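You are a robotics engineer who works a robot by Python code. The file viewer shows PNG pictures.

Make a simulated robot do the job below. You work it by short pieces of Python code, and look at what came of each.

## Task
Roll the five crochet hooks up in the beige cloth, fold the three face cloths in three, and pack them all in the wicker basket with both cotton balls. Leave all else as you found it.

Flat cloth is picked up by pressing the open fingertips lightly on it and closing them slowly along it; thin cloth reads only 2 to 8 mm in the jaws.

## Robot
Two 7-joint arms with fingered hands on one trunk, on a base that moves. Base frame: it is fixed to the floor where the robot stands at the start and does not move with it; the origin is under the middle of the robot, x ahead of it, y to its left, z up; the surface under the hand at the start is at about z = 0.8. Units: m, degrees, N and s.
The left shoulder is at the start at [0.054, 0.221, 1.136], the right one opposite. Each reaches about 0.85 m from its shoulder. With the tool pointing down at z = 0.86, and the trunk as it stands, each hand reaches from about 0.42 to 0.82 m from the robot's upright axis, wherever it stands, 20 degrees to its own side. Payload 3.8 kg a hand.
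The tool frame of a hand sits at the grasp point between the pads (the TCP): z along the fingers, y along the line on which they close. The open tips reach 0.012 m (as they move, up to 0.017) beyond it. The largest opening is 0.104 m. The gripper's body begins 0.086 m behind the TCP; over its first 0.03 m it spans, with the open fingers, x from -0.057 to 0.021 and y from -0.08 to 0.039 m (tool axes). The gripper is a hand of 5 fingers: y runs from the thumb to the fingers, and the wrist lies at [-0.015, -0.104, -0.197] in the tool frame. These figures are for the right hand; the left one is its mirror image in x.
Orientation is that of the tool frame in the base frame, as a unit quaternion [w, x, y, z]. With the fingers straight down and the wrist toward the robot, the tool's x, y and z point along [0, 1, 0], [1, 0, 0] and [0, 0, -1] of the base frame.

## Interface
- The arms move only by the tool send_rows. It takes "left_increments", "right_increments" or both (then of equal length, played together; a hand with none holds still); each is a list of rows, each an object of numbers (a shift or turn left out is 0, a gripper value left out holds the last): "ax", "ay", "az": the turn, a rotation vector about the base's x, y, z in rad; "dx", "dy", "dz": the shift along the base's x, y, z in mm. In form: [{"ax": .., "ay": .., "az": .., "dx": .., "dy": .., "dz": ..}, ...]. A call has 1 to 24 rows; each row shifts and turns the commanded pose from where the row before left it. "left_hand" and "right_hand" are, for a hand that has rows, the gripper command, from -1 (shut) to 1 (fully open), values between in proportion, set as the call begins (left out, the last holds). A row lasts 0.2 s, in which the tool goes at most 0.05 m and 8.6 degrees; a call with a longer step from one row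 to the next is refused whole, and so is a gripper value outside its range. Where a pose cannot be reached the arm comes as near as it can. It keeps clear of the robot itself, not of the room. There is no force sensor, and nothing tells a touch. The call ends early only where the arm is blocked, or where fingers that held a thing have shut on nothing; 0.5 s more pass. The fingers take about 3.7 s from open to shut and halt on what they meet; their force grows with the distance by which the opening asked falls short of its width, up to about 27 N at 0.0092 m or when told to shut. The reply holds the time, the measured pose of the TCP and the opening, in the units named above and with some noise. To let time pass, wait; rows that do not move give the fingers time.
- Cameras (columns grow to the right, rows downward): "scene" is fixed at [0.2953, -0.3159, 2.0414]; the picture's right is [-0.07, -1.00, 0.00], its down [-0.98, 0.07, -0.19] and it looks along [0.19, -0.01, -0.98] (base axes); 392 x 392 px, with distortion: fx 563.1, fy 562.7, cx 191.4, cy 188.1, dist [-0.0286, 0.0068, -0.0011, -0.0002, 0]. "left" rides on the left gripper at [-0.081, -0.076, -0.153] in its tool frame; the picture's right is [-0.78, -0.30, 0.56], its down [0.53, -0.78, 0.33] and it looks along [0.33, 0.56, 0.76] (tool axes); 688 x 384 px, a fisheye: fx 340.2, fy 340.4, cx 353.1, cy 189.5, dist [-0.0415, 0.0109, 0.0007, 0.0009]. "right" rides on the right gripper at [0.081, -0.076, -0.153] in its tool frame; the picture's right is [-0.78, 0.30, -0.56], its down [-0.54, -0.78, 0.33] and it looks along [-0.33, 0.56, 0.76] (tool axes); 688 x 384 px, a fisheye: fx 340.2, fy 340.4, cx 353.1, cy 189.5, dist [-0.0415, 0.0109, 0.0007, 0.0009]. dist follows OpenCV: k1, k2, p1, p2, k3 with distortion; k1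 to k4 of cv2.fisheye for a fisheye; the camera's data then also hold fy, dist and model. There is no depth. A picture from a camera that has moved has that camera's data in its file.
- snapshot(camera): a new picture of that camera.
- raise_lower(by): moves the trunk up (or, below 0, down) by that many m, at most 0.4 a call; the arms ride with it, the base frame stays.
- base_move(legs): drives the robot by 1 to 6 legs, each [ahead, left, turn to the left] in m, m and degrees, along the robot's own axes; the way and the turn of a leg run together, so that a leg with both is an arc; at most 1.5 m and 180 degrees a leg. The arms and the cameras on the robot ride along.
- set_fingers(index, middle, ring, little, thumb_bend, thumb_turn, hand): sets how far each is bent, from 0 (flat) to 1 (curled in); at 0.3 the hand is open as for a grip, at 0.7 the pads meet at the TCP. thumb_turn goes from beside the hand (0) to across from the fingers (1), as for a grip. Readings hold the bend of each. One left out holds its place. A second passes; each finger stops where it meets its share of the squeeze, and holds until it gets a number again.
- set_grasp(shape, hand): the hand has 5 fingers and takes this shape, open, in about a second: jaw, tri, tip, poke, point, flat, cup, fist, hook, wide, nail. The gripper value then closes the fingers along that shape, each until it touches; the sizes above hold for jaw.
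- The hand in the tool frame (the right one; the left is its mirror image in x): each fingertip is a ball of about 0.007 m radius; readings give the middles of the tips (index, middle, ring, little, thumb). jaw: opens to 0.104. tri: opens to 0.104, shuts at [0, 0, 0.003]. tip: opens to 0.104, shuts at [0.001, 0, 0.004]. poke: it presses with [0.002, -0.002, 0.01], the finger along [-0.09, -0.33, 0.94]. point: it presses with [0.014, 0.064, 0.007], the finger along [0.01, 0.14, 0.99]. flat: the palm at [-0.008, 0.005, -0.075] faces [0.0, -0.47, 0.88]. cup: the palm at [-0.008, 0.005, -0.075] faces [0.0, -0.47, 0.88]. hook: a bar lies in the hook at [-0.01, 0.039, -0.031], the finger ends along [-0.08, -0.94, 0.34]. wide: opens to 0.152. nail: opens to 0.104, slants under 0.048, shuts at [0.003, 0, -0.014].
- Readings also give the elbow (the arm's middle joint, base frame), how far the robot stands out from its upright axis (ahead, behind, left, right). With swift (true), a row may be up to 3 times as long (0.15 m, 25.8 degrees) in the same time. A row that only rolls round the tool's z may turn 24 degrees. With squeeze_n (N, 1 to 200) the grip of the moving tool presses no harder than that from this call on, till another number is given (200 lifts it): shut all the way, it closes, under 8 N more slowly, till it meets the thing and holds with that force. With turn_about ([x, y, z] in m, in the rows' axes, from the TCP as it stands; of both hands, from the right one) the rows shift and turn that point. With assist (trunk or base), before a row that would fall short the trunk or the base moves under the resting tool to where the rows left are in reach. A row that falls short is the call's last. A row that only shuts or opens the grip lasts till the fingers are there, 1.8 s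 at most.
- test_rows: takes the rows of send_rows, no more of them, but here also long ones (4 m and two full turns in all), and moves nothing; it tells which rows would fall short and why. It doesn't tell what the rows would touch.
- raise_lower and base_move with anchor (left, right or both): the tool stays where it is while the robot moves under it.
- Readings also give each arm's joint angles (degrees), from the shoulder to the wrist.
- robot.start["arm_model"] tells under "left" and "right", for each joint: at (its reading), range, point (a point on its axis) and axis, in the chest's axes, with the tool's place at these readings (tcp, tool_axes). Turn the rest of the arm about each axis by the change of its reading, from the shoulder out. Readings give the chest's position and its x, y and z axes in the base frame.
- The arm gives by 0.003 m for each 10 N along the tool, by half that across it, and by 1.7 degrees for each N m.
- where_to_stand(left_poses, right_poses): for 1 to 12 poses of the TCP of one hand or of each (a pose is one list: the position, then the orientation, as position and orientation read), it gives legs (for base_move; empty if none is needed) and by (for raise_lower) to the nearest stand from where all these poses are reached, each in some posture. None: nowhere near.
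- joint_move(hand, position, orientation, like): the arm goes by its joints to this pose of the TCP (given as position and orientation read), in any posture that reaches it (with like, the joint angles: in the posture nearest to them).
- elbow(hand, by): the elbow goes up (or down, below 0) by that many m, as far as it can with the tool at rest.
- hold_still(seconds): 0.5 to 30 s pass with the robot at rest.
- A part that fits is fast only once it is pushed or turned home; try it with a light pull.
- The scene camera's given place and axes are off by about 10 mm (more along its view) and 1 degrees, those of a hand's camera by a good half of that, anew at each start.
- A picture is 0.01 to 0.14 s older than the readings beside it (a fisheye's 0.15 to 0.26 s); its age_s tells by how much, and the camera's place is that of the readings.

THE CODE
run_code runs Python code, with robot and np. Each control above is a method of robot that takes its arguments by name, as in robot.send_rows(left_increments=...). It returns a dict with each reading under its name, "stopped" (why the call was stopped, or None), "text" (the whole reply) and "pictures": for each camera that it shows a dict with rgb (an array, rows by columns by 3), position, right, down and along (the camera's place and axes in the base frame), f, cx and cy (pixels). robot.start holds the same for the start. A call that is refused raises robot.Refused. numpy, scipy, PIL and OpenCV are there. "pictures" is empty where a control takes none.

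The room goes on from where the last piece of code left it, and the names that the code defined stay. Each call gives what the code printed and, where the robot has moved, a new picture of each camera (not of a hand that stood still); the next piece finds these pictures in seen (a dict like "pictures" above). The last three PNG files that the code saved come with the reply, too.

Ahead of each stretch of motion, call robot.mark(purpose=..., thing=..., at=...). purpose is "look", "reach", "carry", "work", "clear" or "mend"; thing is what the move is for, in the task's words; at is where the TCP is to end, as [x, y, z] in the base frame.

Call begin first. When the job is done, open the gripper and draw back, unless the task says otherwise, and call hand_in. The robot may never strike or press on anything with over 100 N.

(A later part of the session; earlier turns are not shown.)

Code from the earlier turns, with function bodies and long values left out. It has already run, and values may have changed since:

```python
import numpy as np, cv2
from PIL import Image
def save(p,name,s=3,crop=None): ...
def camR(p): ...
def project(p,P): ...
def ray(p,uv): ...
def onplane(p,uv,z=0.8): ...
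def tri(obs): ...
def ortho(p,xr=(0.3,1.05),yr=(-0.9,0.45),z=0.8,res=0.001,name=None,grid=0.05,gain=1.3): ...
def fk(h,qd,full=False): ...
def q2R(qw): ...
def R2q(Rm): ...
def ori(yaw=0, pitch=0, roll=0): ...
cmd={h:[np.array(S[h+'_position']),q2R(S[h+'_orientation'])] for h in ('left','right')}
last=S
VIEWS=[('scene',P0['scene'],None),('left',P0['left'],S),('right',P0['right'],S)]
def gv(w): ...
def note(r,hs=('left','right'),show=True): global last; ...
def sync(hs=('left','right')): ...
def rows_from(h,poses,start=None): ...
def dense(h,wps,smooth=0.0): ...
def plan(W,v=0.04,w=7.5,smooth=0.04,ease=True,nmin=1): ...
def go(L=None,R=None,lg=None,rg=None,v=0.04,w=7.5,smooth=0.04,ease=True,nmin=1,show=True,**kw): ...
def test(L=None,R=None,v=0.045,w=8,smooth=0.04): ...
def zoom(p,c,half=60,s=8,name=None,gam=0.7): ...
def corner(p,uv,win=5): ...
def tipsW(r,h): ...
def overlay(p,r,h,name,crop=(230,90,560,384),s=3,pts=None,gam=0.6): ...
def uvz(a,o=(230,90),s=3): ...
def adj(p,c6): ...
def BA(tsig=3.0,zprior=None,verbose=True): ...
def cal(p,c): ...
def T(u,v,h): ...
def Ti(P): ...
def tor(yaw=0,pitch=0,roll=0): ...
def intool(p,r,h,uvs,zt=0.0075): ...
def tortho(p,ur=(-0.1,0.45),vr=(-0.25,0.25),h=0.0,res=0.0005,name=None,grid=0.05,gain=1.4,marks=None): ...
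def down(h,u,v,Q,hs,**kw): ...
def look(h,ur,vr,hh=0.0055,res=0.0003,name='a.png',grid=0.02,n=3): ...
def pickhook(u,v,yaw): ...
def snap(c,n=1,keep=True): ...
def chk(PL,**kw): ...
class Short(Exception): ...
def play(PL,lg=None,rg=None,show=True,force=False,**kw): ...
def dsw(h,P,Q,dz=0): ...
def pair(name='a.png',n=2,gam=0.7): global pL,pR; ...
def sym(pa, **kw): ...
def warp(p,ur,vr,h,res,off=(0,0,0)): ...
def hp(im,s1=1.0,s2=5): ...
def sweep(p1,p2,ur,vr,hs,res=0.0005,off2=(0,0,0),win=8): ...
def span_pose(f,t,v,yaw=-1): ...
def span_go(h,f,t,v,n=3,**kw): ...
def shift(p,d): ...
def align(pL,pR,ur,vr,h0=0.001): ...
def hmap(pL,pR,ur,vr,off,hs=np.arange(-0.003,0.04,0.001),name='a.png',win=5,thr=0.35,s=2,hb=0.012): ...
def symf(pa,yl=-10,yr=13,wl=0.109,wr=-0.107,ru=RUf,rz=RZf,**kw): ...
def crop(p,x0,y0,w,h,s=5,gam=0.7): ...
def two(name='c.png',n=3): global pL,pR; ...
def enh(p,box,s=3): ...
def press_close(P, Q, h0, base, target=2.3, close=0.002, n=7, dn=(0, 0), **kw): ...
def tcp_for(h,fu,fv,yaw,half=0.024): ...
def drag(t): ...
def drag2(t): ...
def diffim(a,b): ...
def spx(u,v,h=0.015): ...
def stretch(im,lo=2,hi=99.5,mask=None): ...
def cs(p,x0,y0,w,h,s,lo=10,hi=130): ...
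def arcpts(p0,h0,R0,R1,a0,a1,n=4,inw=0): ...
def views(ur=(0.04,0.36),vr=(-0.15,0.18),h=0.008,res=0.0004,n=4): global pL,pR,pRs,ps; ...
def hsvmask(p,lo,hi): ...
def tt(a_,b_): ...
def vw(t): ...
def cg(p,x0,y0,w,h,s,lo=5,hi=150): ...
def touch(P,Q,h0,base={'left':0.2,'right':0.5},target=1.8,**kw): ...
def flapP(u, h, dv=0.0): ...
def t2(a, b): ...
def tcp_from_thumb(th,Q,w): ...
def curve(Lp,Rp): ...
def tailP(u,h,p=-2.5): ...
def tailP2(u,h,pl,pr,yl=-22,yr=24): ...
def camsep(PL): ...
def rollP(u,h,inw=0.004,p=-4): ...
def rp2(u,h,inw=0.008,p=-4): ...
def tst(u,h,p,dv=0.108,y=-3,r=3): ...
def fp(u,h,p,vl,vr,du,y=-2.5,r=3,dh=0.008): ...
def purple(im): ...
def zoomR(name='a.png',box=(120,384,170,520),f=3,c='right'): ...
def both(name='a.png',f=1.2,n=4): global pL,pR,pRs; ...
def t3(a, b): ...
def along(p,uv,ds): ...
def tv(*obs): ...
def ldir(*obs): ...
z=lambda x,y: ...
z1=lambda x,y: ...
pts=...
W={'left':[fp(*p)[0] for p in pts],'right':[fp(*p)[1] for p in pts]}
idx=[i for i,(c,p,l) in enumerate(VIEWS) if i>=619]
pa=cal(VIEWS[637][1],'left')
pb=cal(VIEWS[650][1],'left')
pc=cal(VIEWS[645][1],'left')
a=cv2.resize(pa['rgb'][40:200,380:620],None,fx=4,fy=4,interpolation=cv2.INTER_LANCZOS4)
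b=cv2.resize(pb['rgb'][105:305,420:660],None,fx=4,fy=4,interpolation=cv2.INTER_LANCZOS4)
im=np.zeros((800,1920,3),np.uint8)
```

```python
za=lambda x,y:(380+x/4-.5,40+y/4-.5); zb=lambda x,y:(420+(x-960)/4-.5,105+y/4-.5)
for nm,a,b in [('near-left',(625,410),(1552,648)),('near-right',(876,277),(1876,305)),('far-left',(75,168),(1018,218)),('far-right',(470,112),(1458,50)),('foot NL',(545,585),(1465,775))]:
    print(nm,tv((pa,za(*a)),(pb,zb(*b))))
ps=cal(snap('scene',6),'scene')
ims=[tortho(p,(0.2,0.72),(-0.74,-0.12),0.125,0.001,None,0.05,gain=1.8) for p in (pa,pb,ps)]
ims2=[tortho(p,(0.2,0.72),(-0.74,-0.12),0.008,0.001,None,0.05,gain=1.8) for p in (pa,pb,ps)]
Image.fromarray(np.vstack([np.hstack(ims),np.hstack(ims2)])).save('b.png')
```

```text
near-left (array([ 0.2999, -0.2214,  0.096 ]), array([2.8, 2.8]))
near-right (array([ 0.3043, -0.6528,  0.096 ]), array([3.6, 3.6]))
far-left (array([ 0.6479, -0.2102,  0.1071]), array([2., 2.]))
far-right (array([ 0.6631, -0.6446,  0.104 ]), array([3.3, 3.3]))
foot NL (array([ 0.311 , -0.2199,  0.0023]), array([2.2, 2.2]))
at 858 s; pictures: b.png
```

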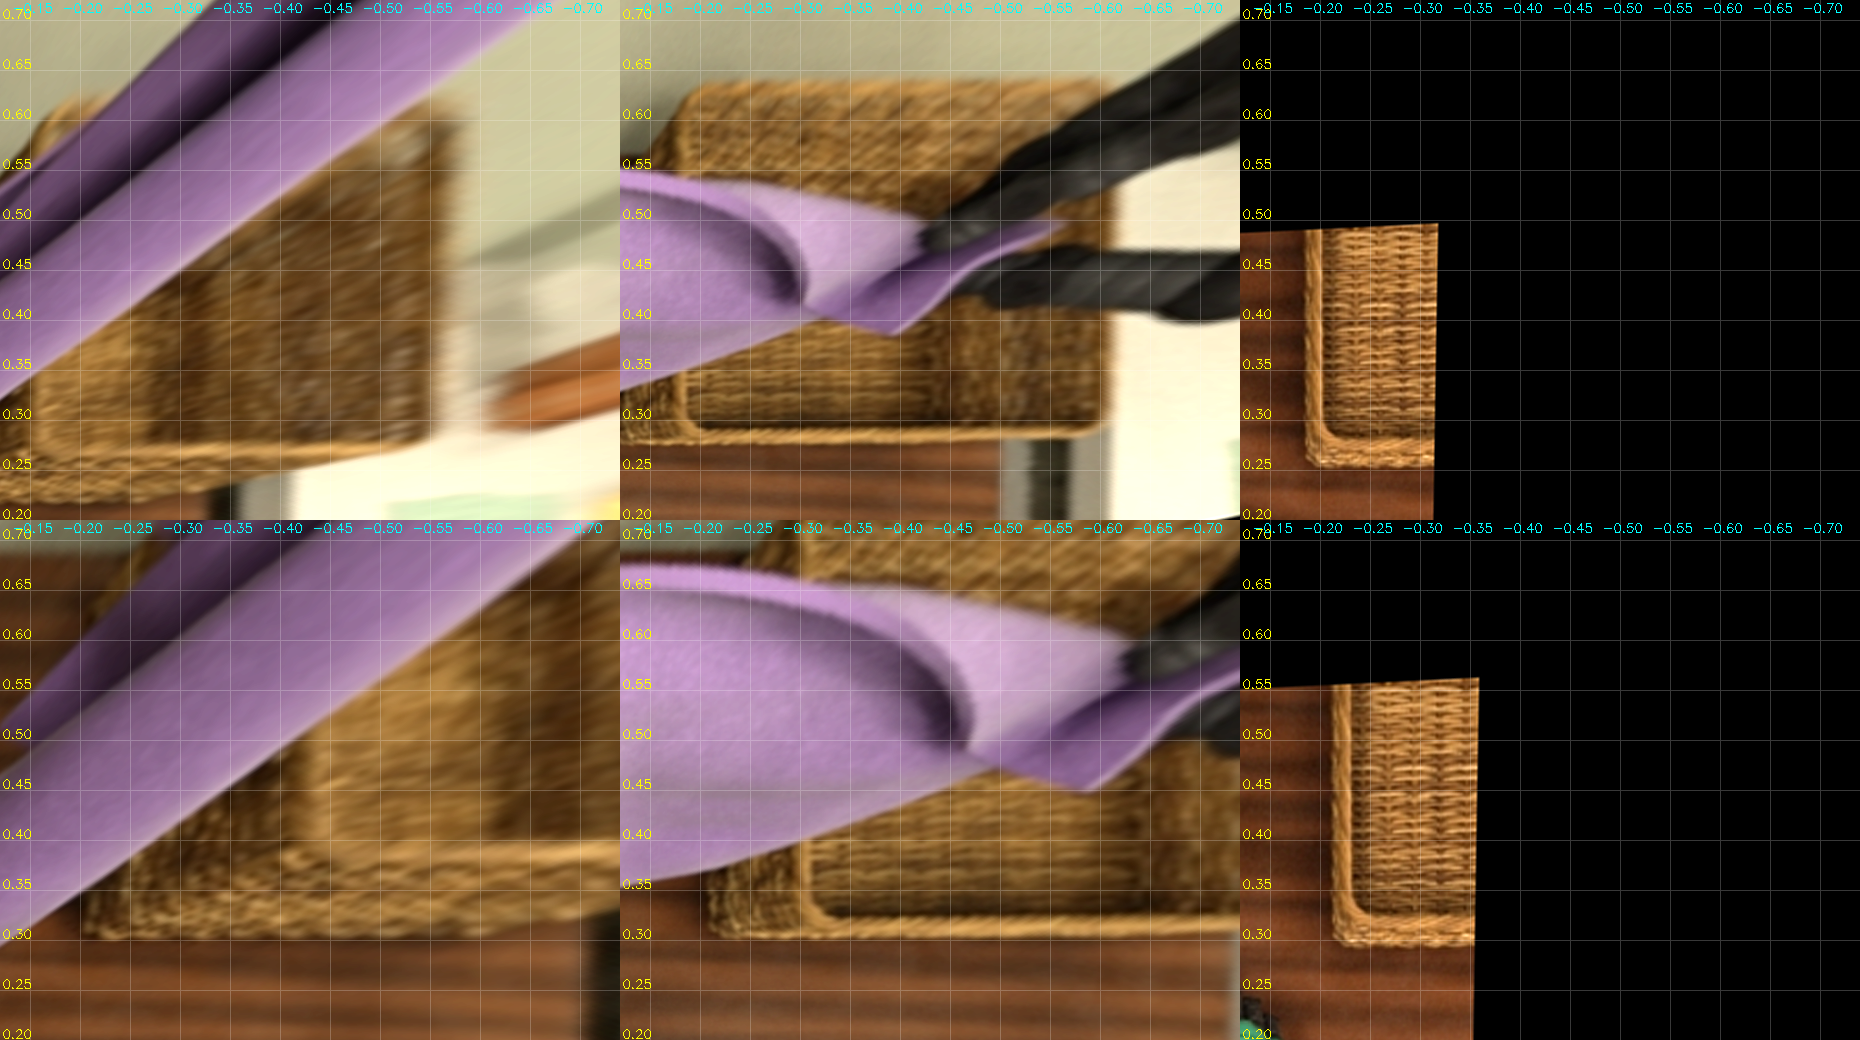

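```python
pd=cal(VIEWS[640][1],'left')
ims=[tortho(p,(-0.6,0.8),(-1.5,-0.4),-0.03,0.0025,None,0.1,gain=1.3) for p in (pa,pd,pc,pb)]
Image.fromarray(np.hstack(ims)).save('b.png')
t=[cv2.resize(p['rgb'][0:384,488:688],None,fx=2.4,fy=2.4,interpolation=cv2.INTER_CUBIC) for p in (pa,pd,pc,pb)]
Image.fromarray(np.clip(np.hstack(t)*1.4,0,255).astype(np.uint8)).save('a.png')
```

```text
at 858 s; pictures: b.png, a.png
```

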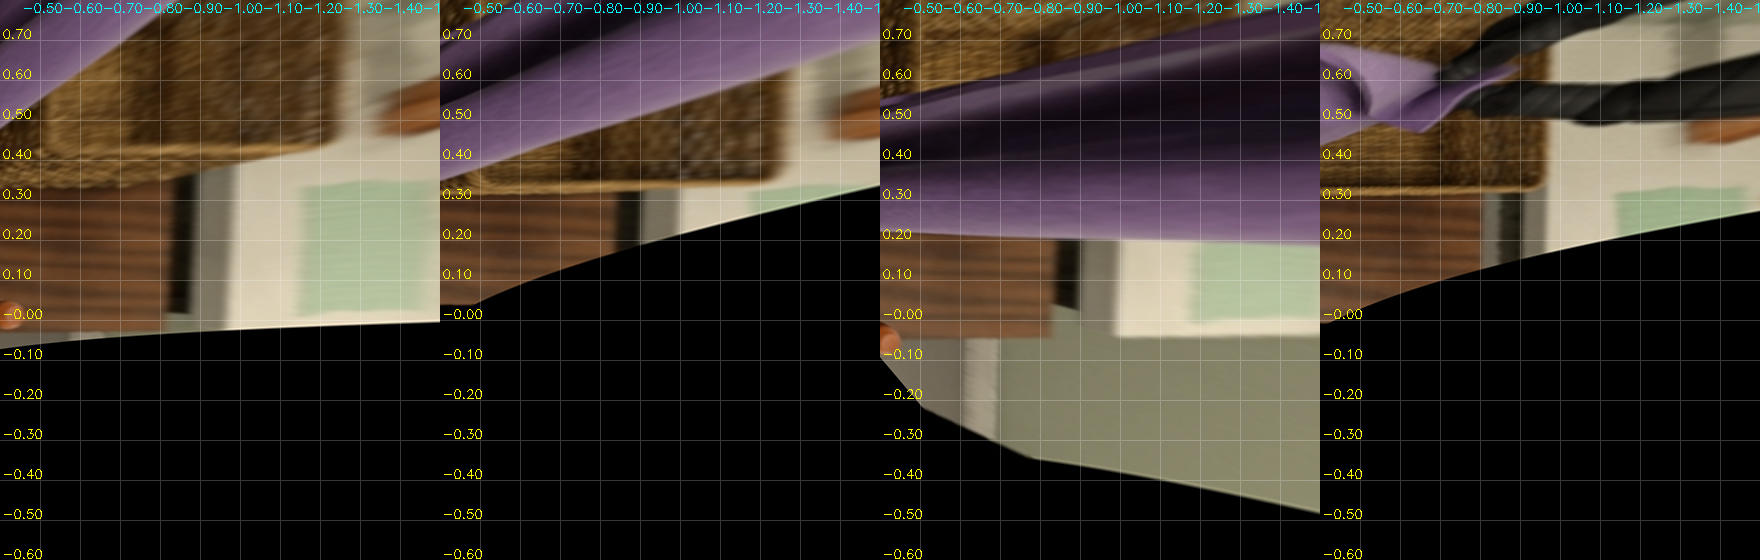

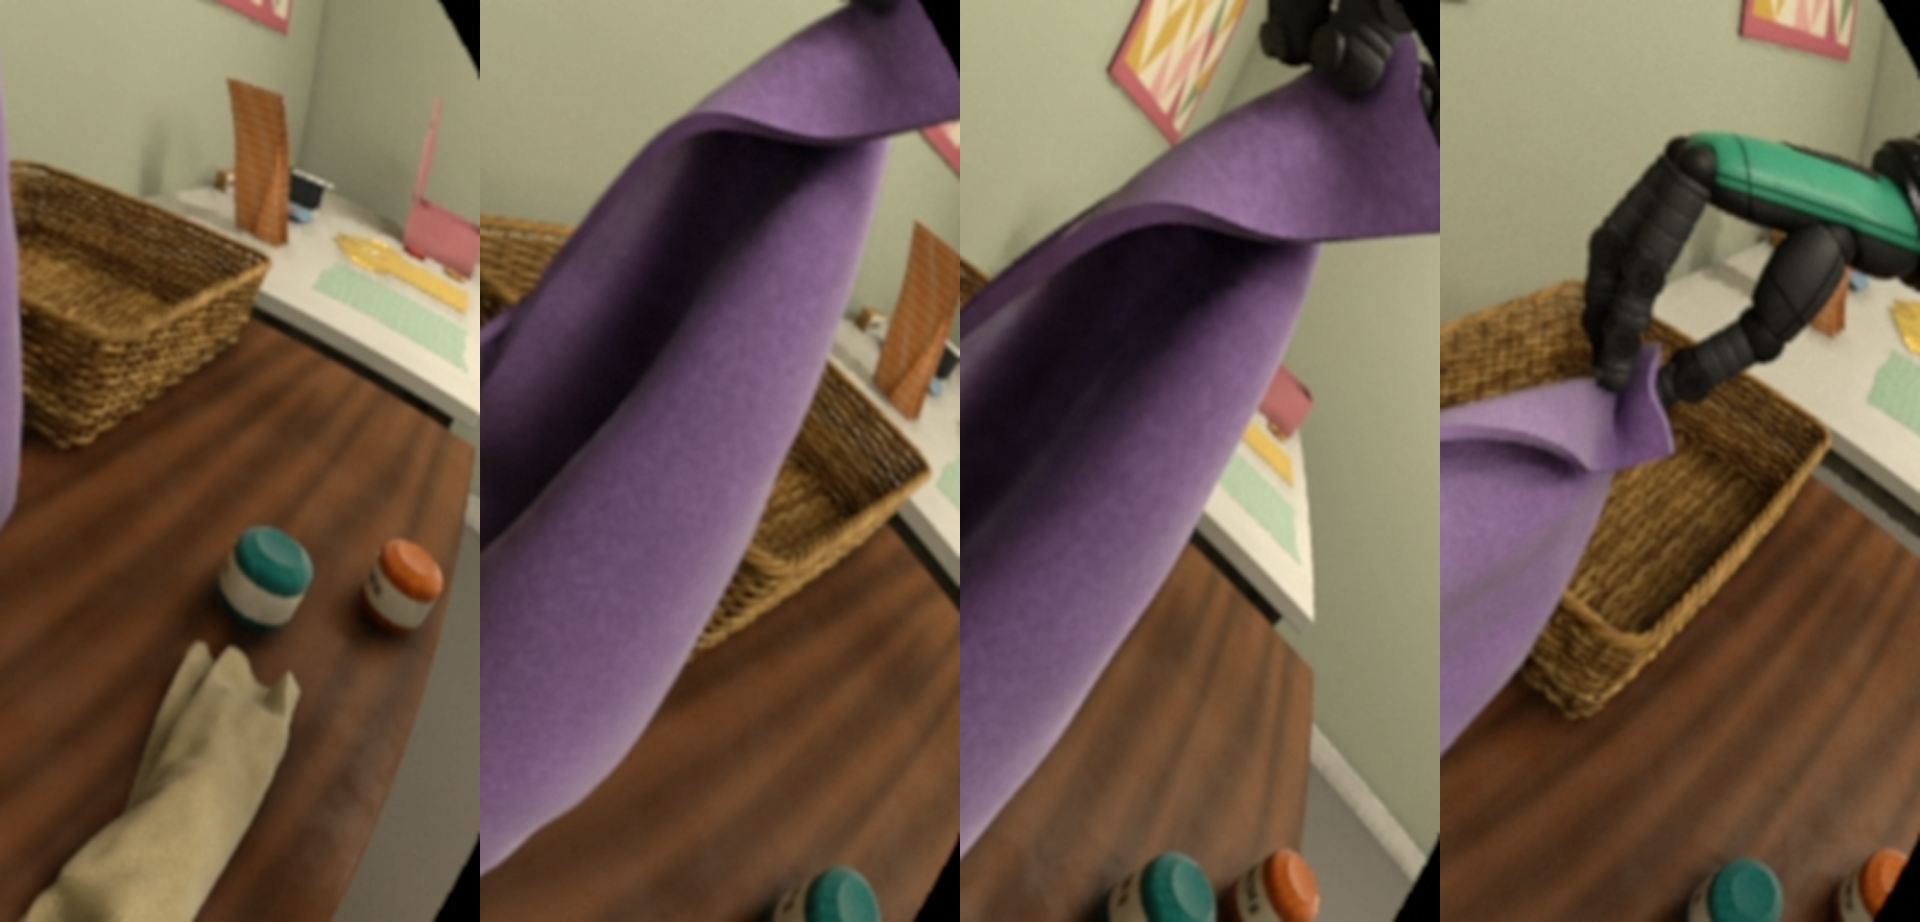

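```python
Ps={'left':(0.257,0.128),'right':(0.226,-0.085)}
QLs=tor(-6.5,-2.2,-3); QRs=tor(-6.5,-2.2,3)
robot.mark(purpose='reach',thing='purple face cloth, folded',at=T(0.257,0.128,0.019).tolist())
go(L=[(T(0.216,0.137,0.056),tor(-5.5,-14,-3)),(T(0.25,0.13,0.056),QLs),(T(*Ps['left'],0.034),QLs)],R=[(T(0.185,-0.082,0.048),tor(-5.5,-14,3)),(T(0.219,-0.085,0.048),QRs),(T(*Ps['right'],0.026),QRs)],lg=gv(0.046),rg=gv(0.046),v=0.018,smooth=0.015)
views((0.12,0.38),(-0.2,0.2),0.016,0.0005)
```

```text
left t 859.4 p [ 0.6834 -0.3136  0.8366] err mm [ 0.6 -0.   0.6] rot [-0.   0.3 -0.1] w 0.0462 q [108.1, 40.2, -119.5, 100.4, 52.2, -44.6, 76.4]
right t 859.4 p [ 0.6237 -0.5207  0.829 ] err mm [ 0.1 -0.2  1. ] rot [ 0.3 -0.3  0.1] w 0.0454 q [67.8, 41.0, -74.0, 107.2, 30.2, -75.7, 74.2]
at 859 s; pictures: scene, right, left, a.png, b.png, c.png
```

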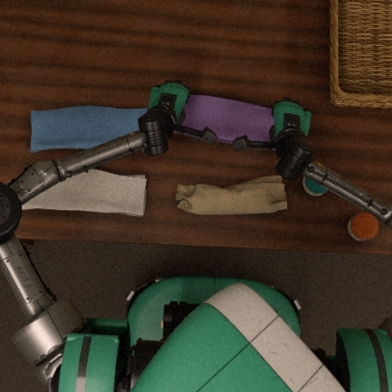

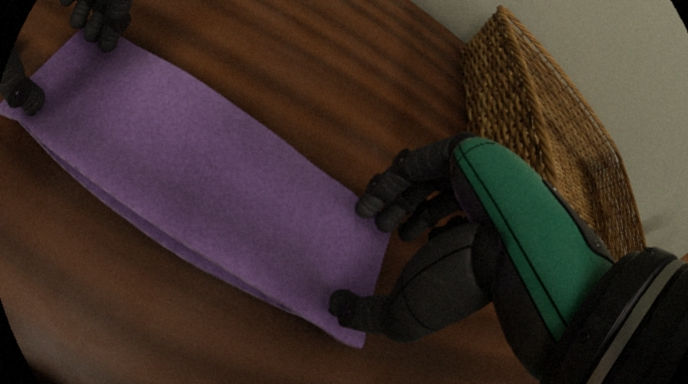

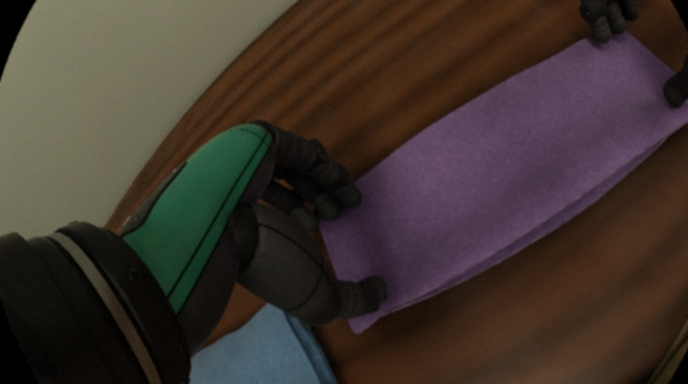

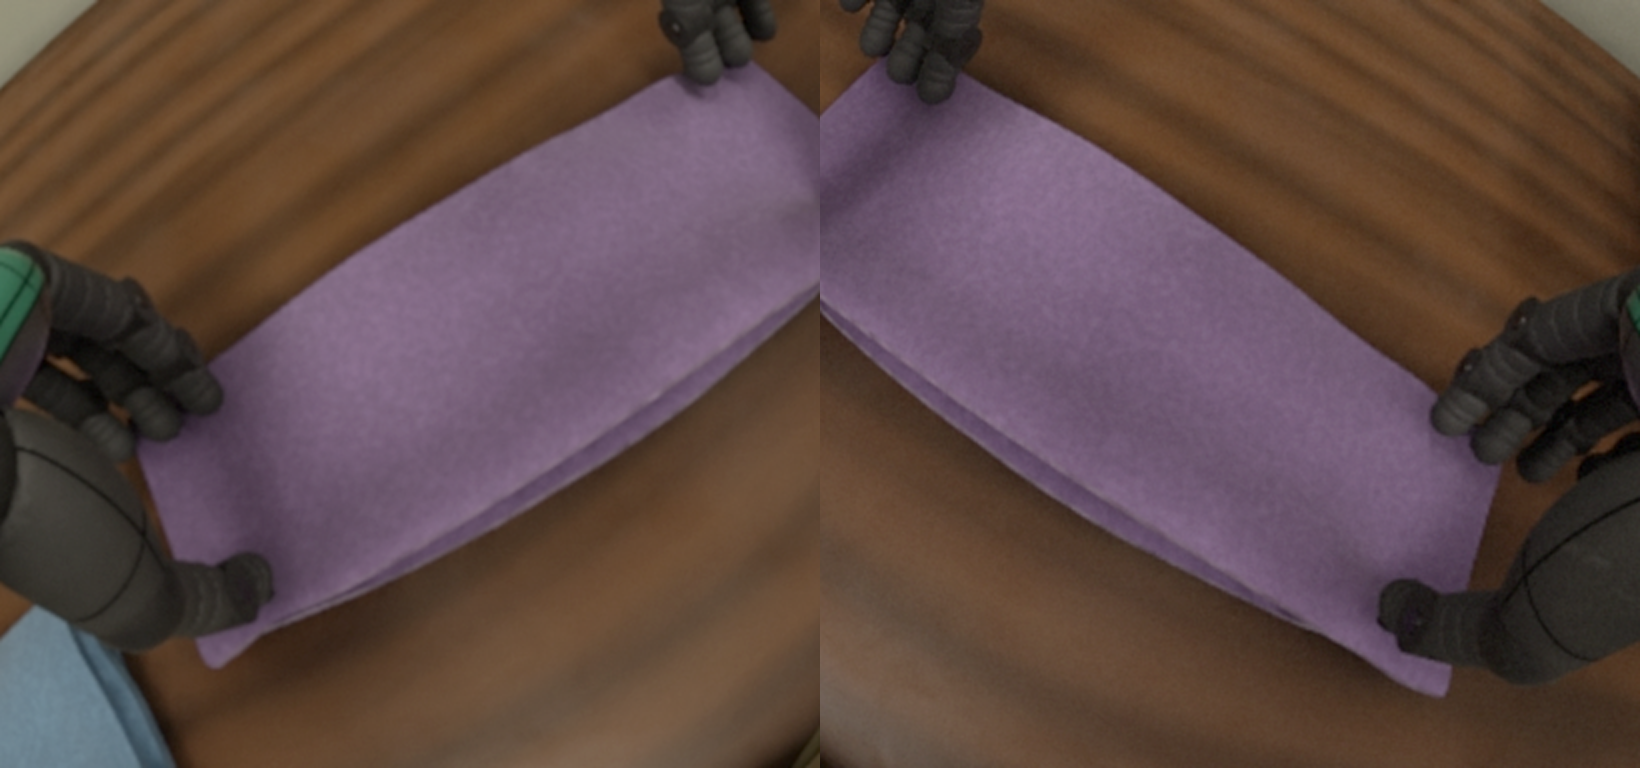

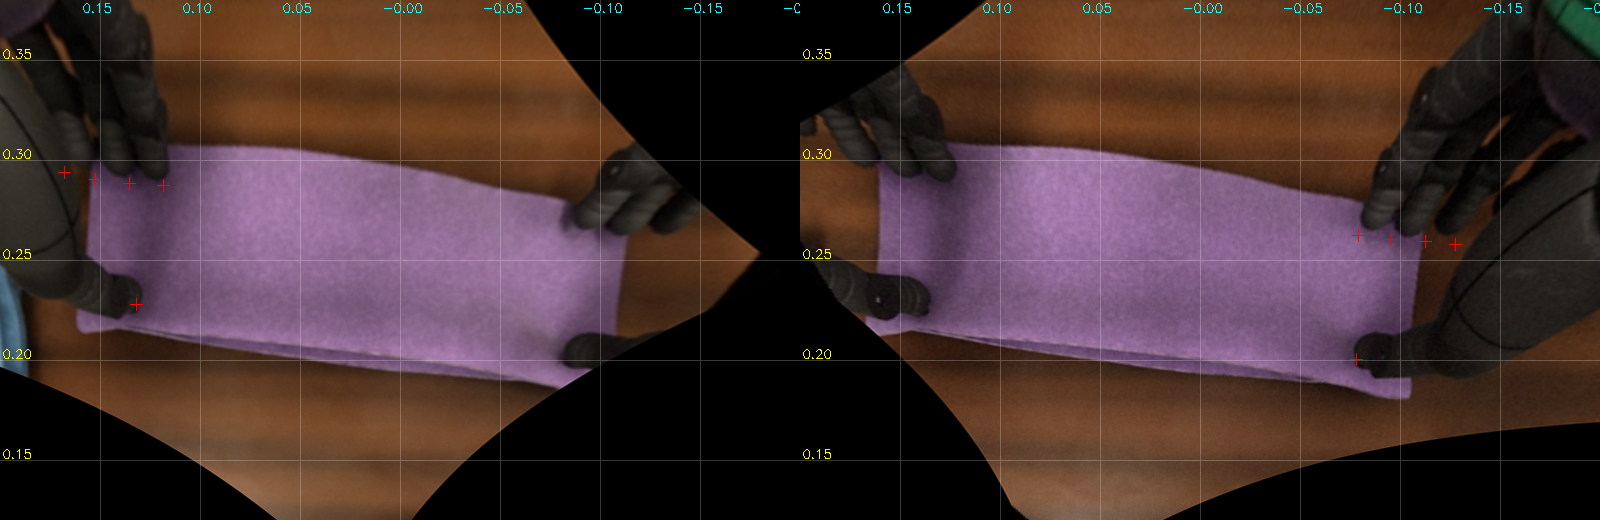

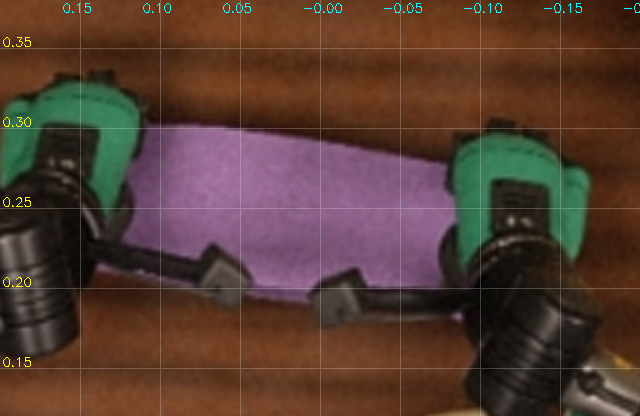

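```python
Ps={'left':(0.259,0.128),'right':(0.228,-0.085)}
press_close(Ps,{'left':QLs,'right':QRs},{'left':0.018,'right':0.009},{'left':0.2,'right':0.6},target=2.3,close=0.003,n=9)
zoomR('b.png'); 
ok=all(last[h+'_fingertips'][4][1]<-0.006 and last[h+'_fingertips'][0][1]>0.003 for h in Ps); print(ok)
views((0.12,0.38),(-0.2,0.2),0.016,0.0005)
```

```text
press {'left': np.float64(3.1), 'right': np.float64(2.5)} {'left': 0.018, 'right': 0.009}
left t 864.0 p [ 0.6857 -0.3154  0.8254] err mm [ 0.9 -1.5  4.6] rot [-0.3 -0.1 -0.1] w 0.0008 q [106.1, 39.4, -119.3, 98.9, 50.3, -43.7, 77.3]
right t 864.0 p [ 0.6264 -0.5199  0.8154] err mm [0.8 0.9 4.2] rot [ 0.1 -0.3 -0.2] w 0.0 q [66.6, 39.9, -74.5, 105.2, 28.6, -74.5, 74.6]
left [[-0.0071, 0.007, 0.0044], [0.0109, 0.0095, 0.0048], [0.0278, 0.0016, -0.0002], [0.0433, 0.0026, -0.0122], [0.0006, -0.0158, 0.0036]]
right [[0.0061, 0.0056, 0.004], [-0.011, 0.0085, 0.0039], [-0.0281, 0.0016, 0.0006], [-0.0427, 0.0017, -0.0119], [0.0028, -0.0173, 0.0041]]
True
at 864 s; pictures: scene, right, left, a.png, b.png, c.png
```

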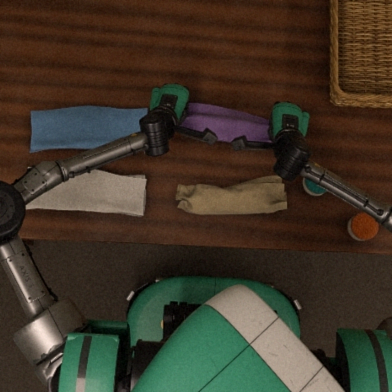

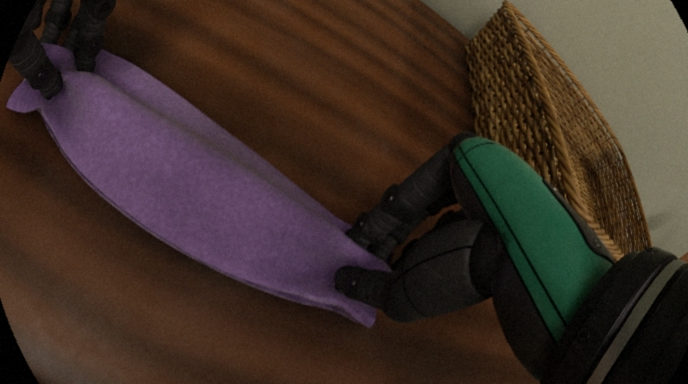

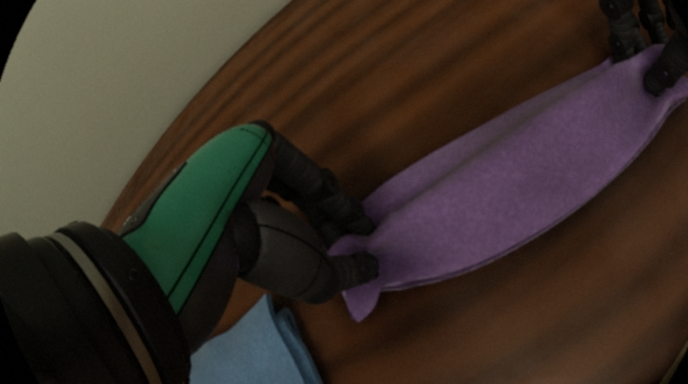

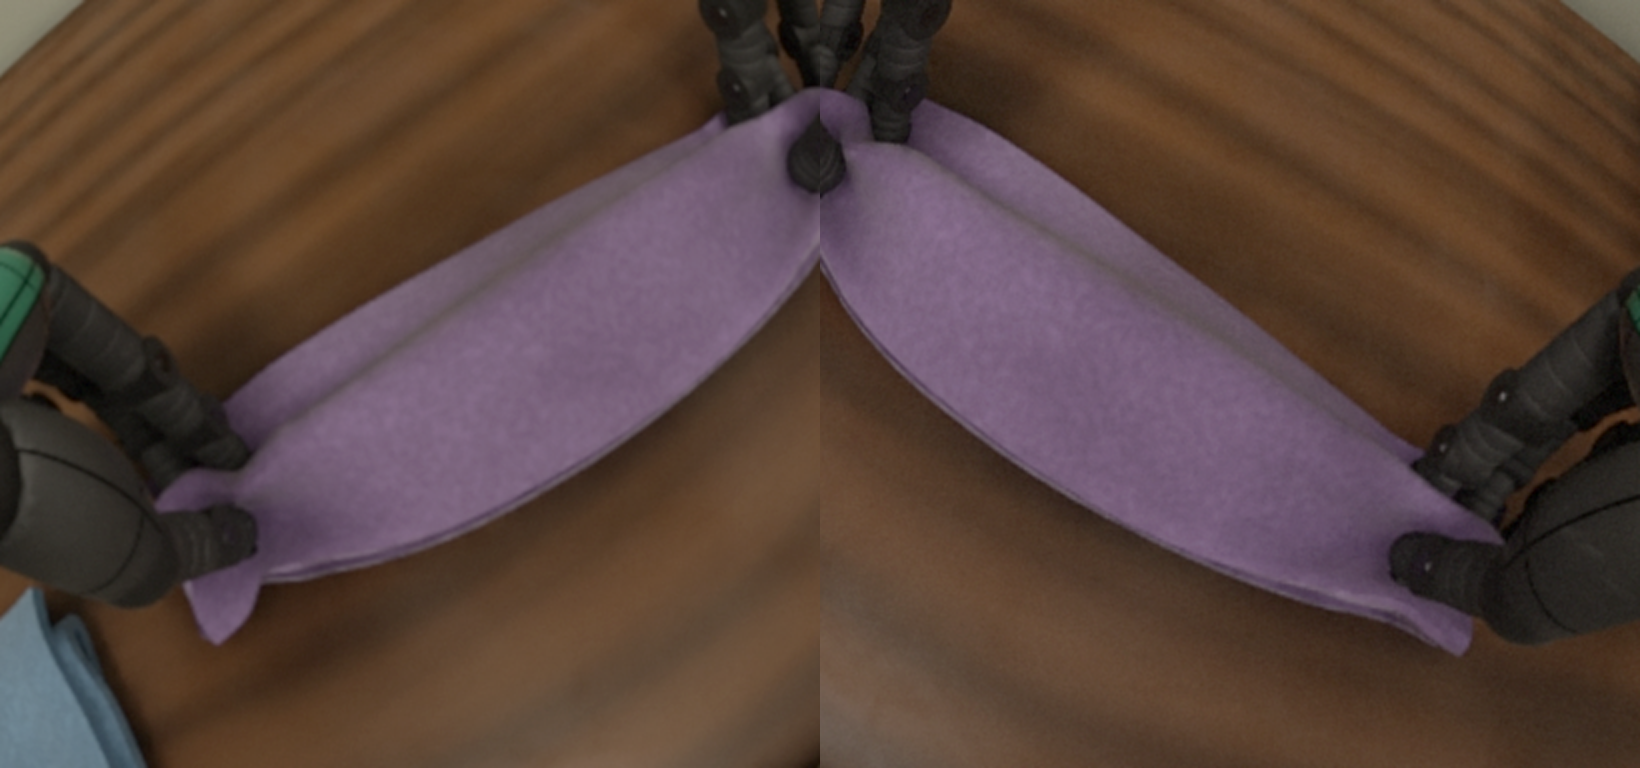

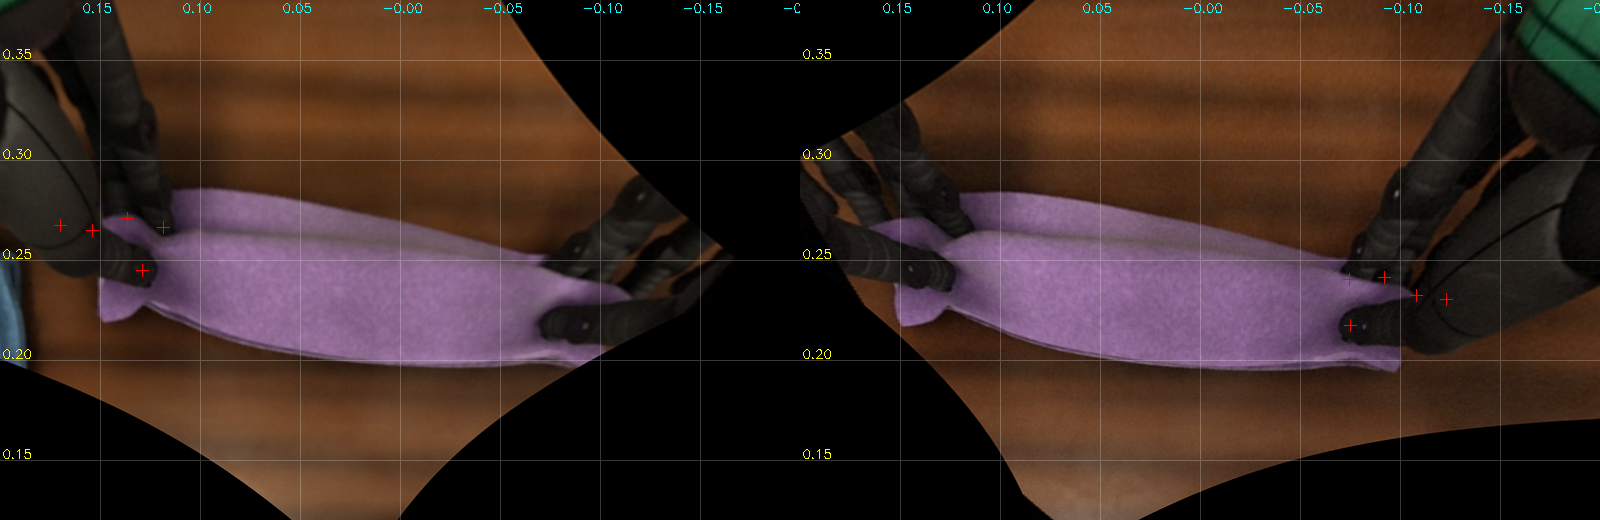

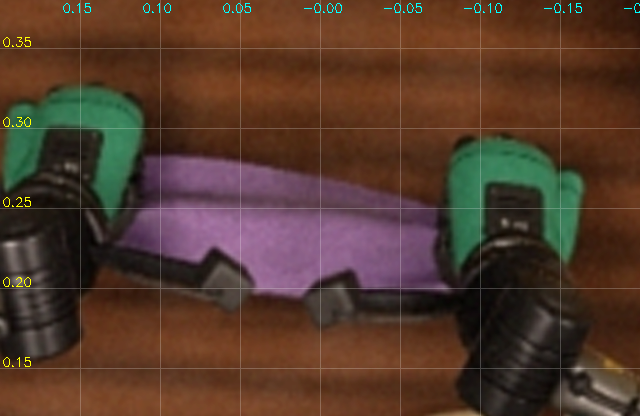

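```python
robot.mark(purpose='carry',thing='purple face cloth, folded',at=T(0.485,-0.297,0.03).tolist())
def hp(u,vc,h,y=0,p=-2.2,half=0.1062,r=3,dh=0.008):
    d=np.array([-np.sin(np.radians(y)),np.cos(np.radians(y))])*half
    return (T(u+d[0],vc+d[1],h),tor(y,p,-r)),(T(u-d[0]-0.005,vc-d[1]-0.003,h-dh),tor(y,p,r))
a=hp(0.247,0.023,0.06,-6.5,half=0.1055)
try: go(L=[a[0]],R=[a[1]],v=0.012)
except Short: pass
print(last['left_fingertips'],last['right_fingertips'])
views((0.12,0.38),(-0.2,0.2),0.04,0.0005)
```

```text
left t 865.4 p [ 0.6853 -0.3145  0.8622] err mm [ 0.6 -0.5  0.2] rot [-0.2  0.1 -0.1] w 0.0003 q [110.9, 40.8, -118.8, 101.4, 56.0, -46.1, 73.9]
right t 865.4 p [ 0.6278 -0.5206  0.8542] err mm [0.2 0.3 0.2] rot [ 0.1 -0.  -0.3] w 0.0 q [70.4, 40.5, -72.8, 107.5, 33.0, -78.6, 73.2]
[[-0.0059, 0.0067, 0.0051], [0.0109, 0.0095, 0.0048], [0.0287, -0.0004, 0.0009], [0.042, 0.0019, -0.0118], [0.0006, -0.0158, 0.0036]] [[0.007, 0.0069, 0.0049], [-0.0118, 0.0067, 0.0033], [-0.0287, 0.0007, 0.0011], [-0.0427, 0.0017, -0.0119], [0.0012, -0.0167, 0.0045]]
at 865 s; pictures: scene, right, left, a.png, b.png, c.png
```

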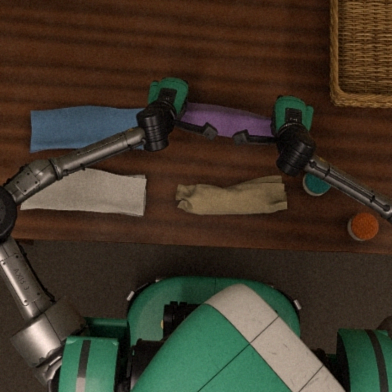

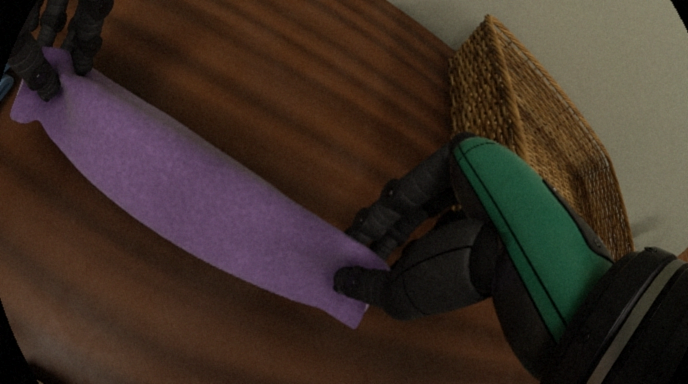

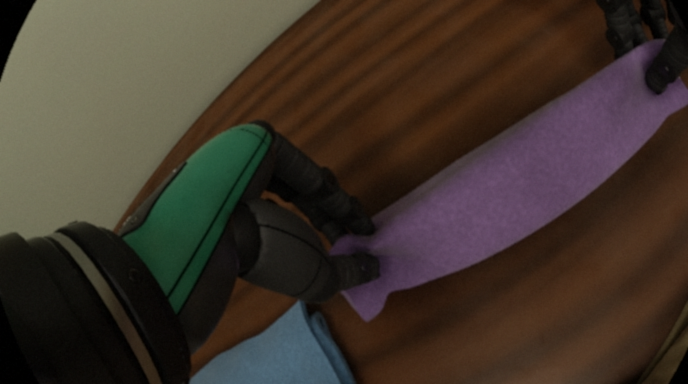

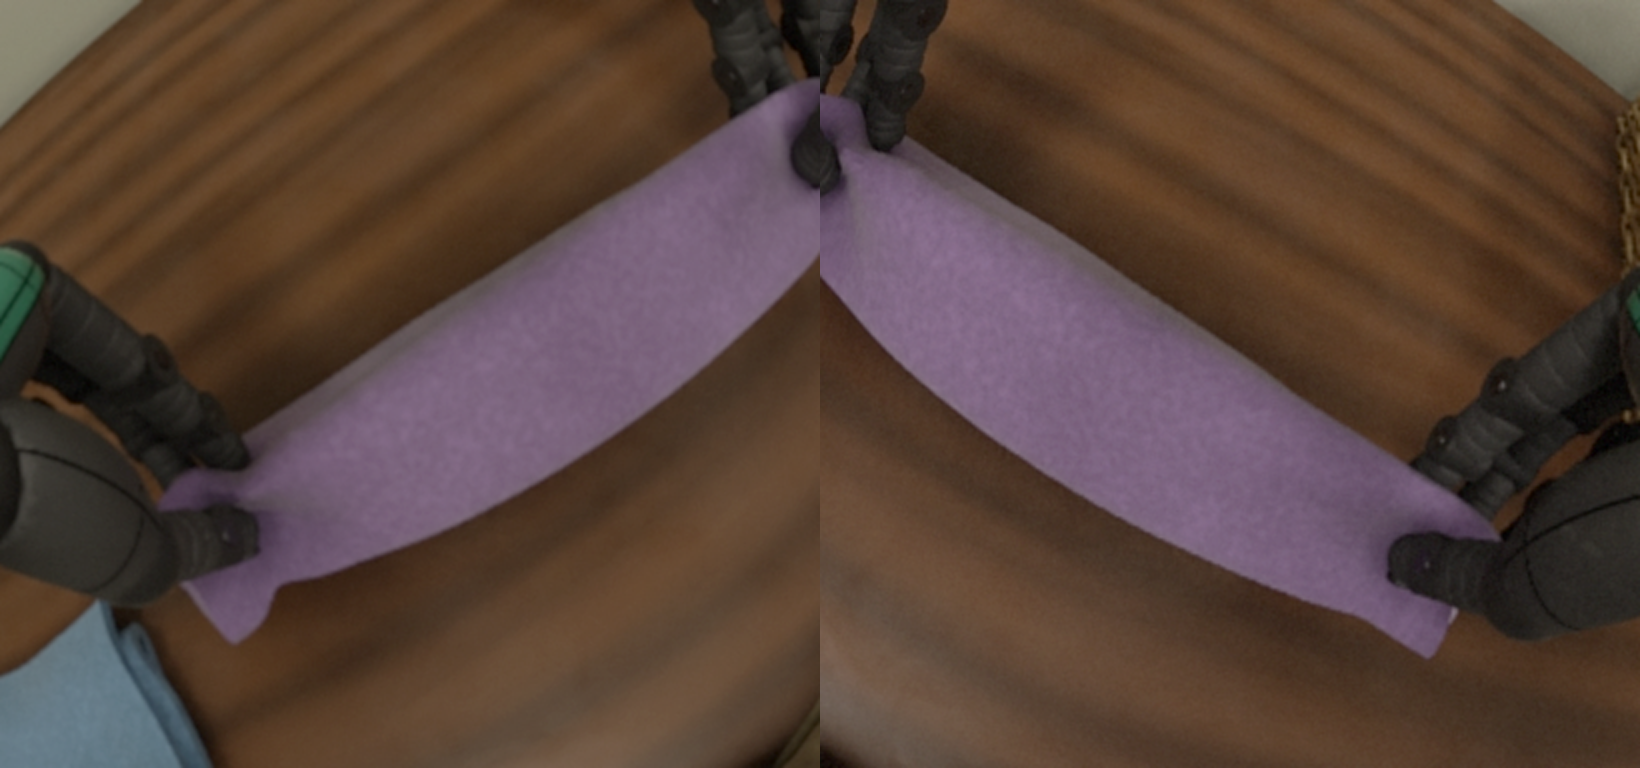

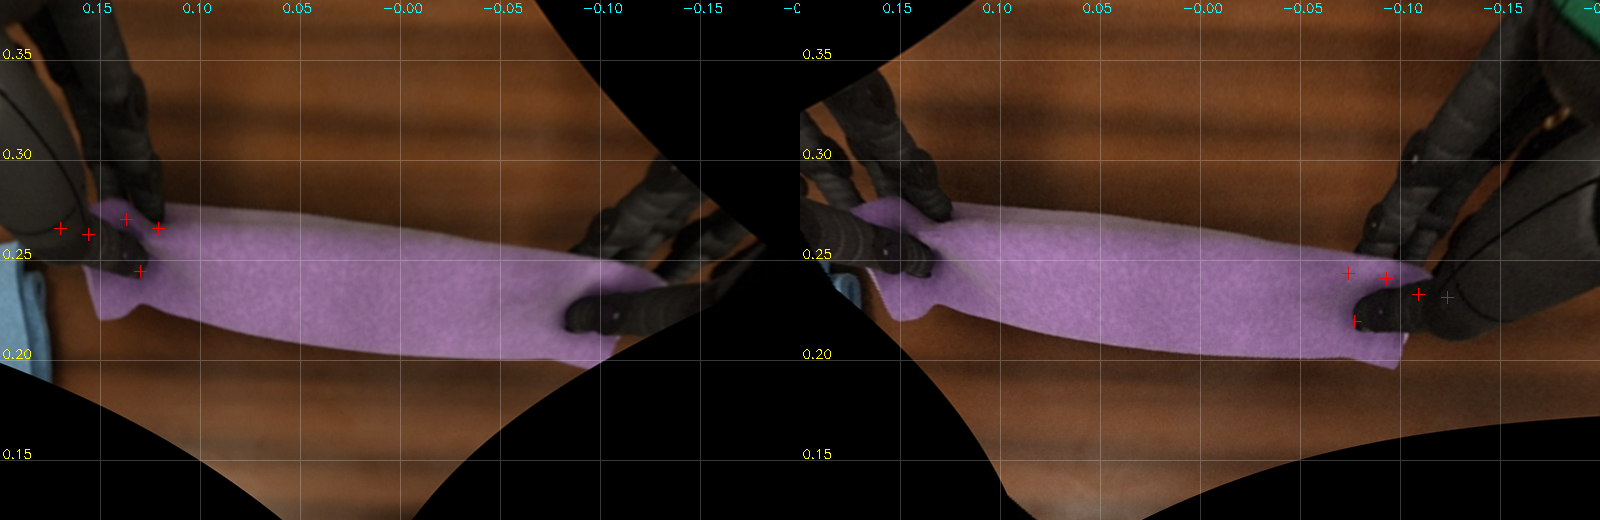

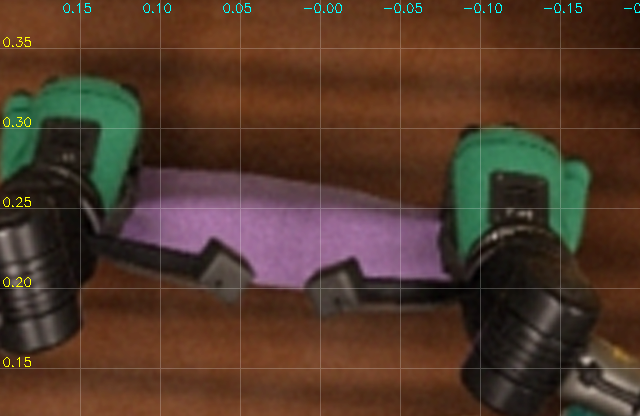

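```python
for u,p in [(0.447,-8),(0.46,-10),(0.475,-12)]:
    a=hp(u,0.009,0.025,0,p); b=hp(u-0.02,0.009,0.18,0,p)
    print(u,p,chk(plan({'left':[b[0],a[0]],'right':[b[1],a[1]]},0.04,7,0.02)))
a=hp(0.27,0.018,0.14,-4,-5); b=hp(0.37,0.009,0.185,0,-9)
go(L=[a[0],b[0]],R=[a[1],b[1]],v=0.028)
print(last['left_elbow'],last['right_elbow'])
r=robot.base_move(legs=[[0.038,-0.413,0]]); note(r,show=False); sync()
print(r['stopped'],r['robot x, y, heading'],Ti(np.r_[r['robot x, y, heading'][:2],0.8]))
for h in ('left','right'): print(h,np.round(Ti(cmd[h][0]),4),last[h+'_fingertips'])
both('a.png')
```

```text
0.447 -8 True
0.46 -10 True
TEST: left hand would fall short: row 11 (row 11: the arm is stretched; short by 0.015 m and 0.0 degrees; the last pose is in reach with the trunk moved by -0.1 m; with assist the robot looks for a place from which the rows are in reach)
left fingertips at the last pose, as now bent (base frame): [[0.905, -0.363, 0.824], [0.909, -0.346, 0.823], [0.902, -0.328, 0.824], [0.904, -0.313, 0.837], [0.883, -0.354, 0.82]]
right fingertips at the last pose, as now bent (base frame): [[0.871, -0.562, 0.816], [0.869, -0.581, 0.816], [0.86, -0.596, 0.817], [0.857, -0.612, 0.829], [0.848, -0.565, 0.811]]
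0.475 -12 False
left t 867.9 p [ 0.7936 -0.3413  0.9872] err mm [0.5 0.1 0.2] rot [-0.   0.1 -0. ] w 0.0 q [116.3, 28.4, -111.9, 77.7, 69.7, -49.9, 62.6]
right t 867.9 p [ 0.7594 -0.5539  0.979 ] err mm [ 0.1  0.3 -0. ] rot [ 0.3  0.2 -0.2] w 0.0 q [84.5, 30.7, -65.7, 80.5, 43.9, -69.6, 48.2]
[0.4441, -0.0579, 1.2089] [0.3532, -0.735, 1.084]
None [0.074, -0.7755, -7.2] [-0.28445344 -0.41132164 -0.002     ]
left [ 0.4113 -0.3035  0.1852] [[-0.0069, 0.0059, 0.0048], [0.0113, 0.0085, 0.0057], [0.0287, -0.0004, 0.0009], [0.042, 0.0019, -0.0118], [-0.0001, -0.0169, 0.0044]]
right [ 0.407  -0.5188  0.1767] [[0.0074, 0.0067, 0.0045], [-0.0118, 0.0067, 0.0033], [-0.0287, 0.0007, 0.0011], [-0.0427, 0.0017, -0.0119], [0.0017, -0.0171, 0.0043]]
at 871 s; pictures: scene, right, left, a.png
```

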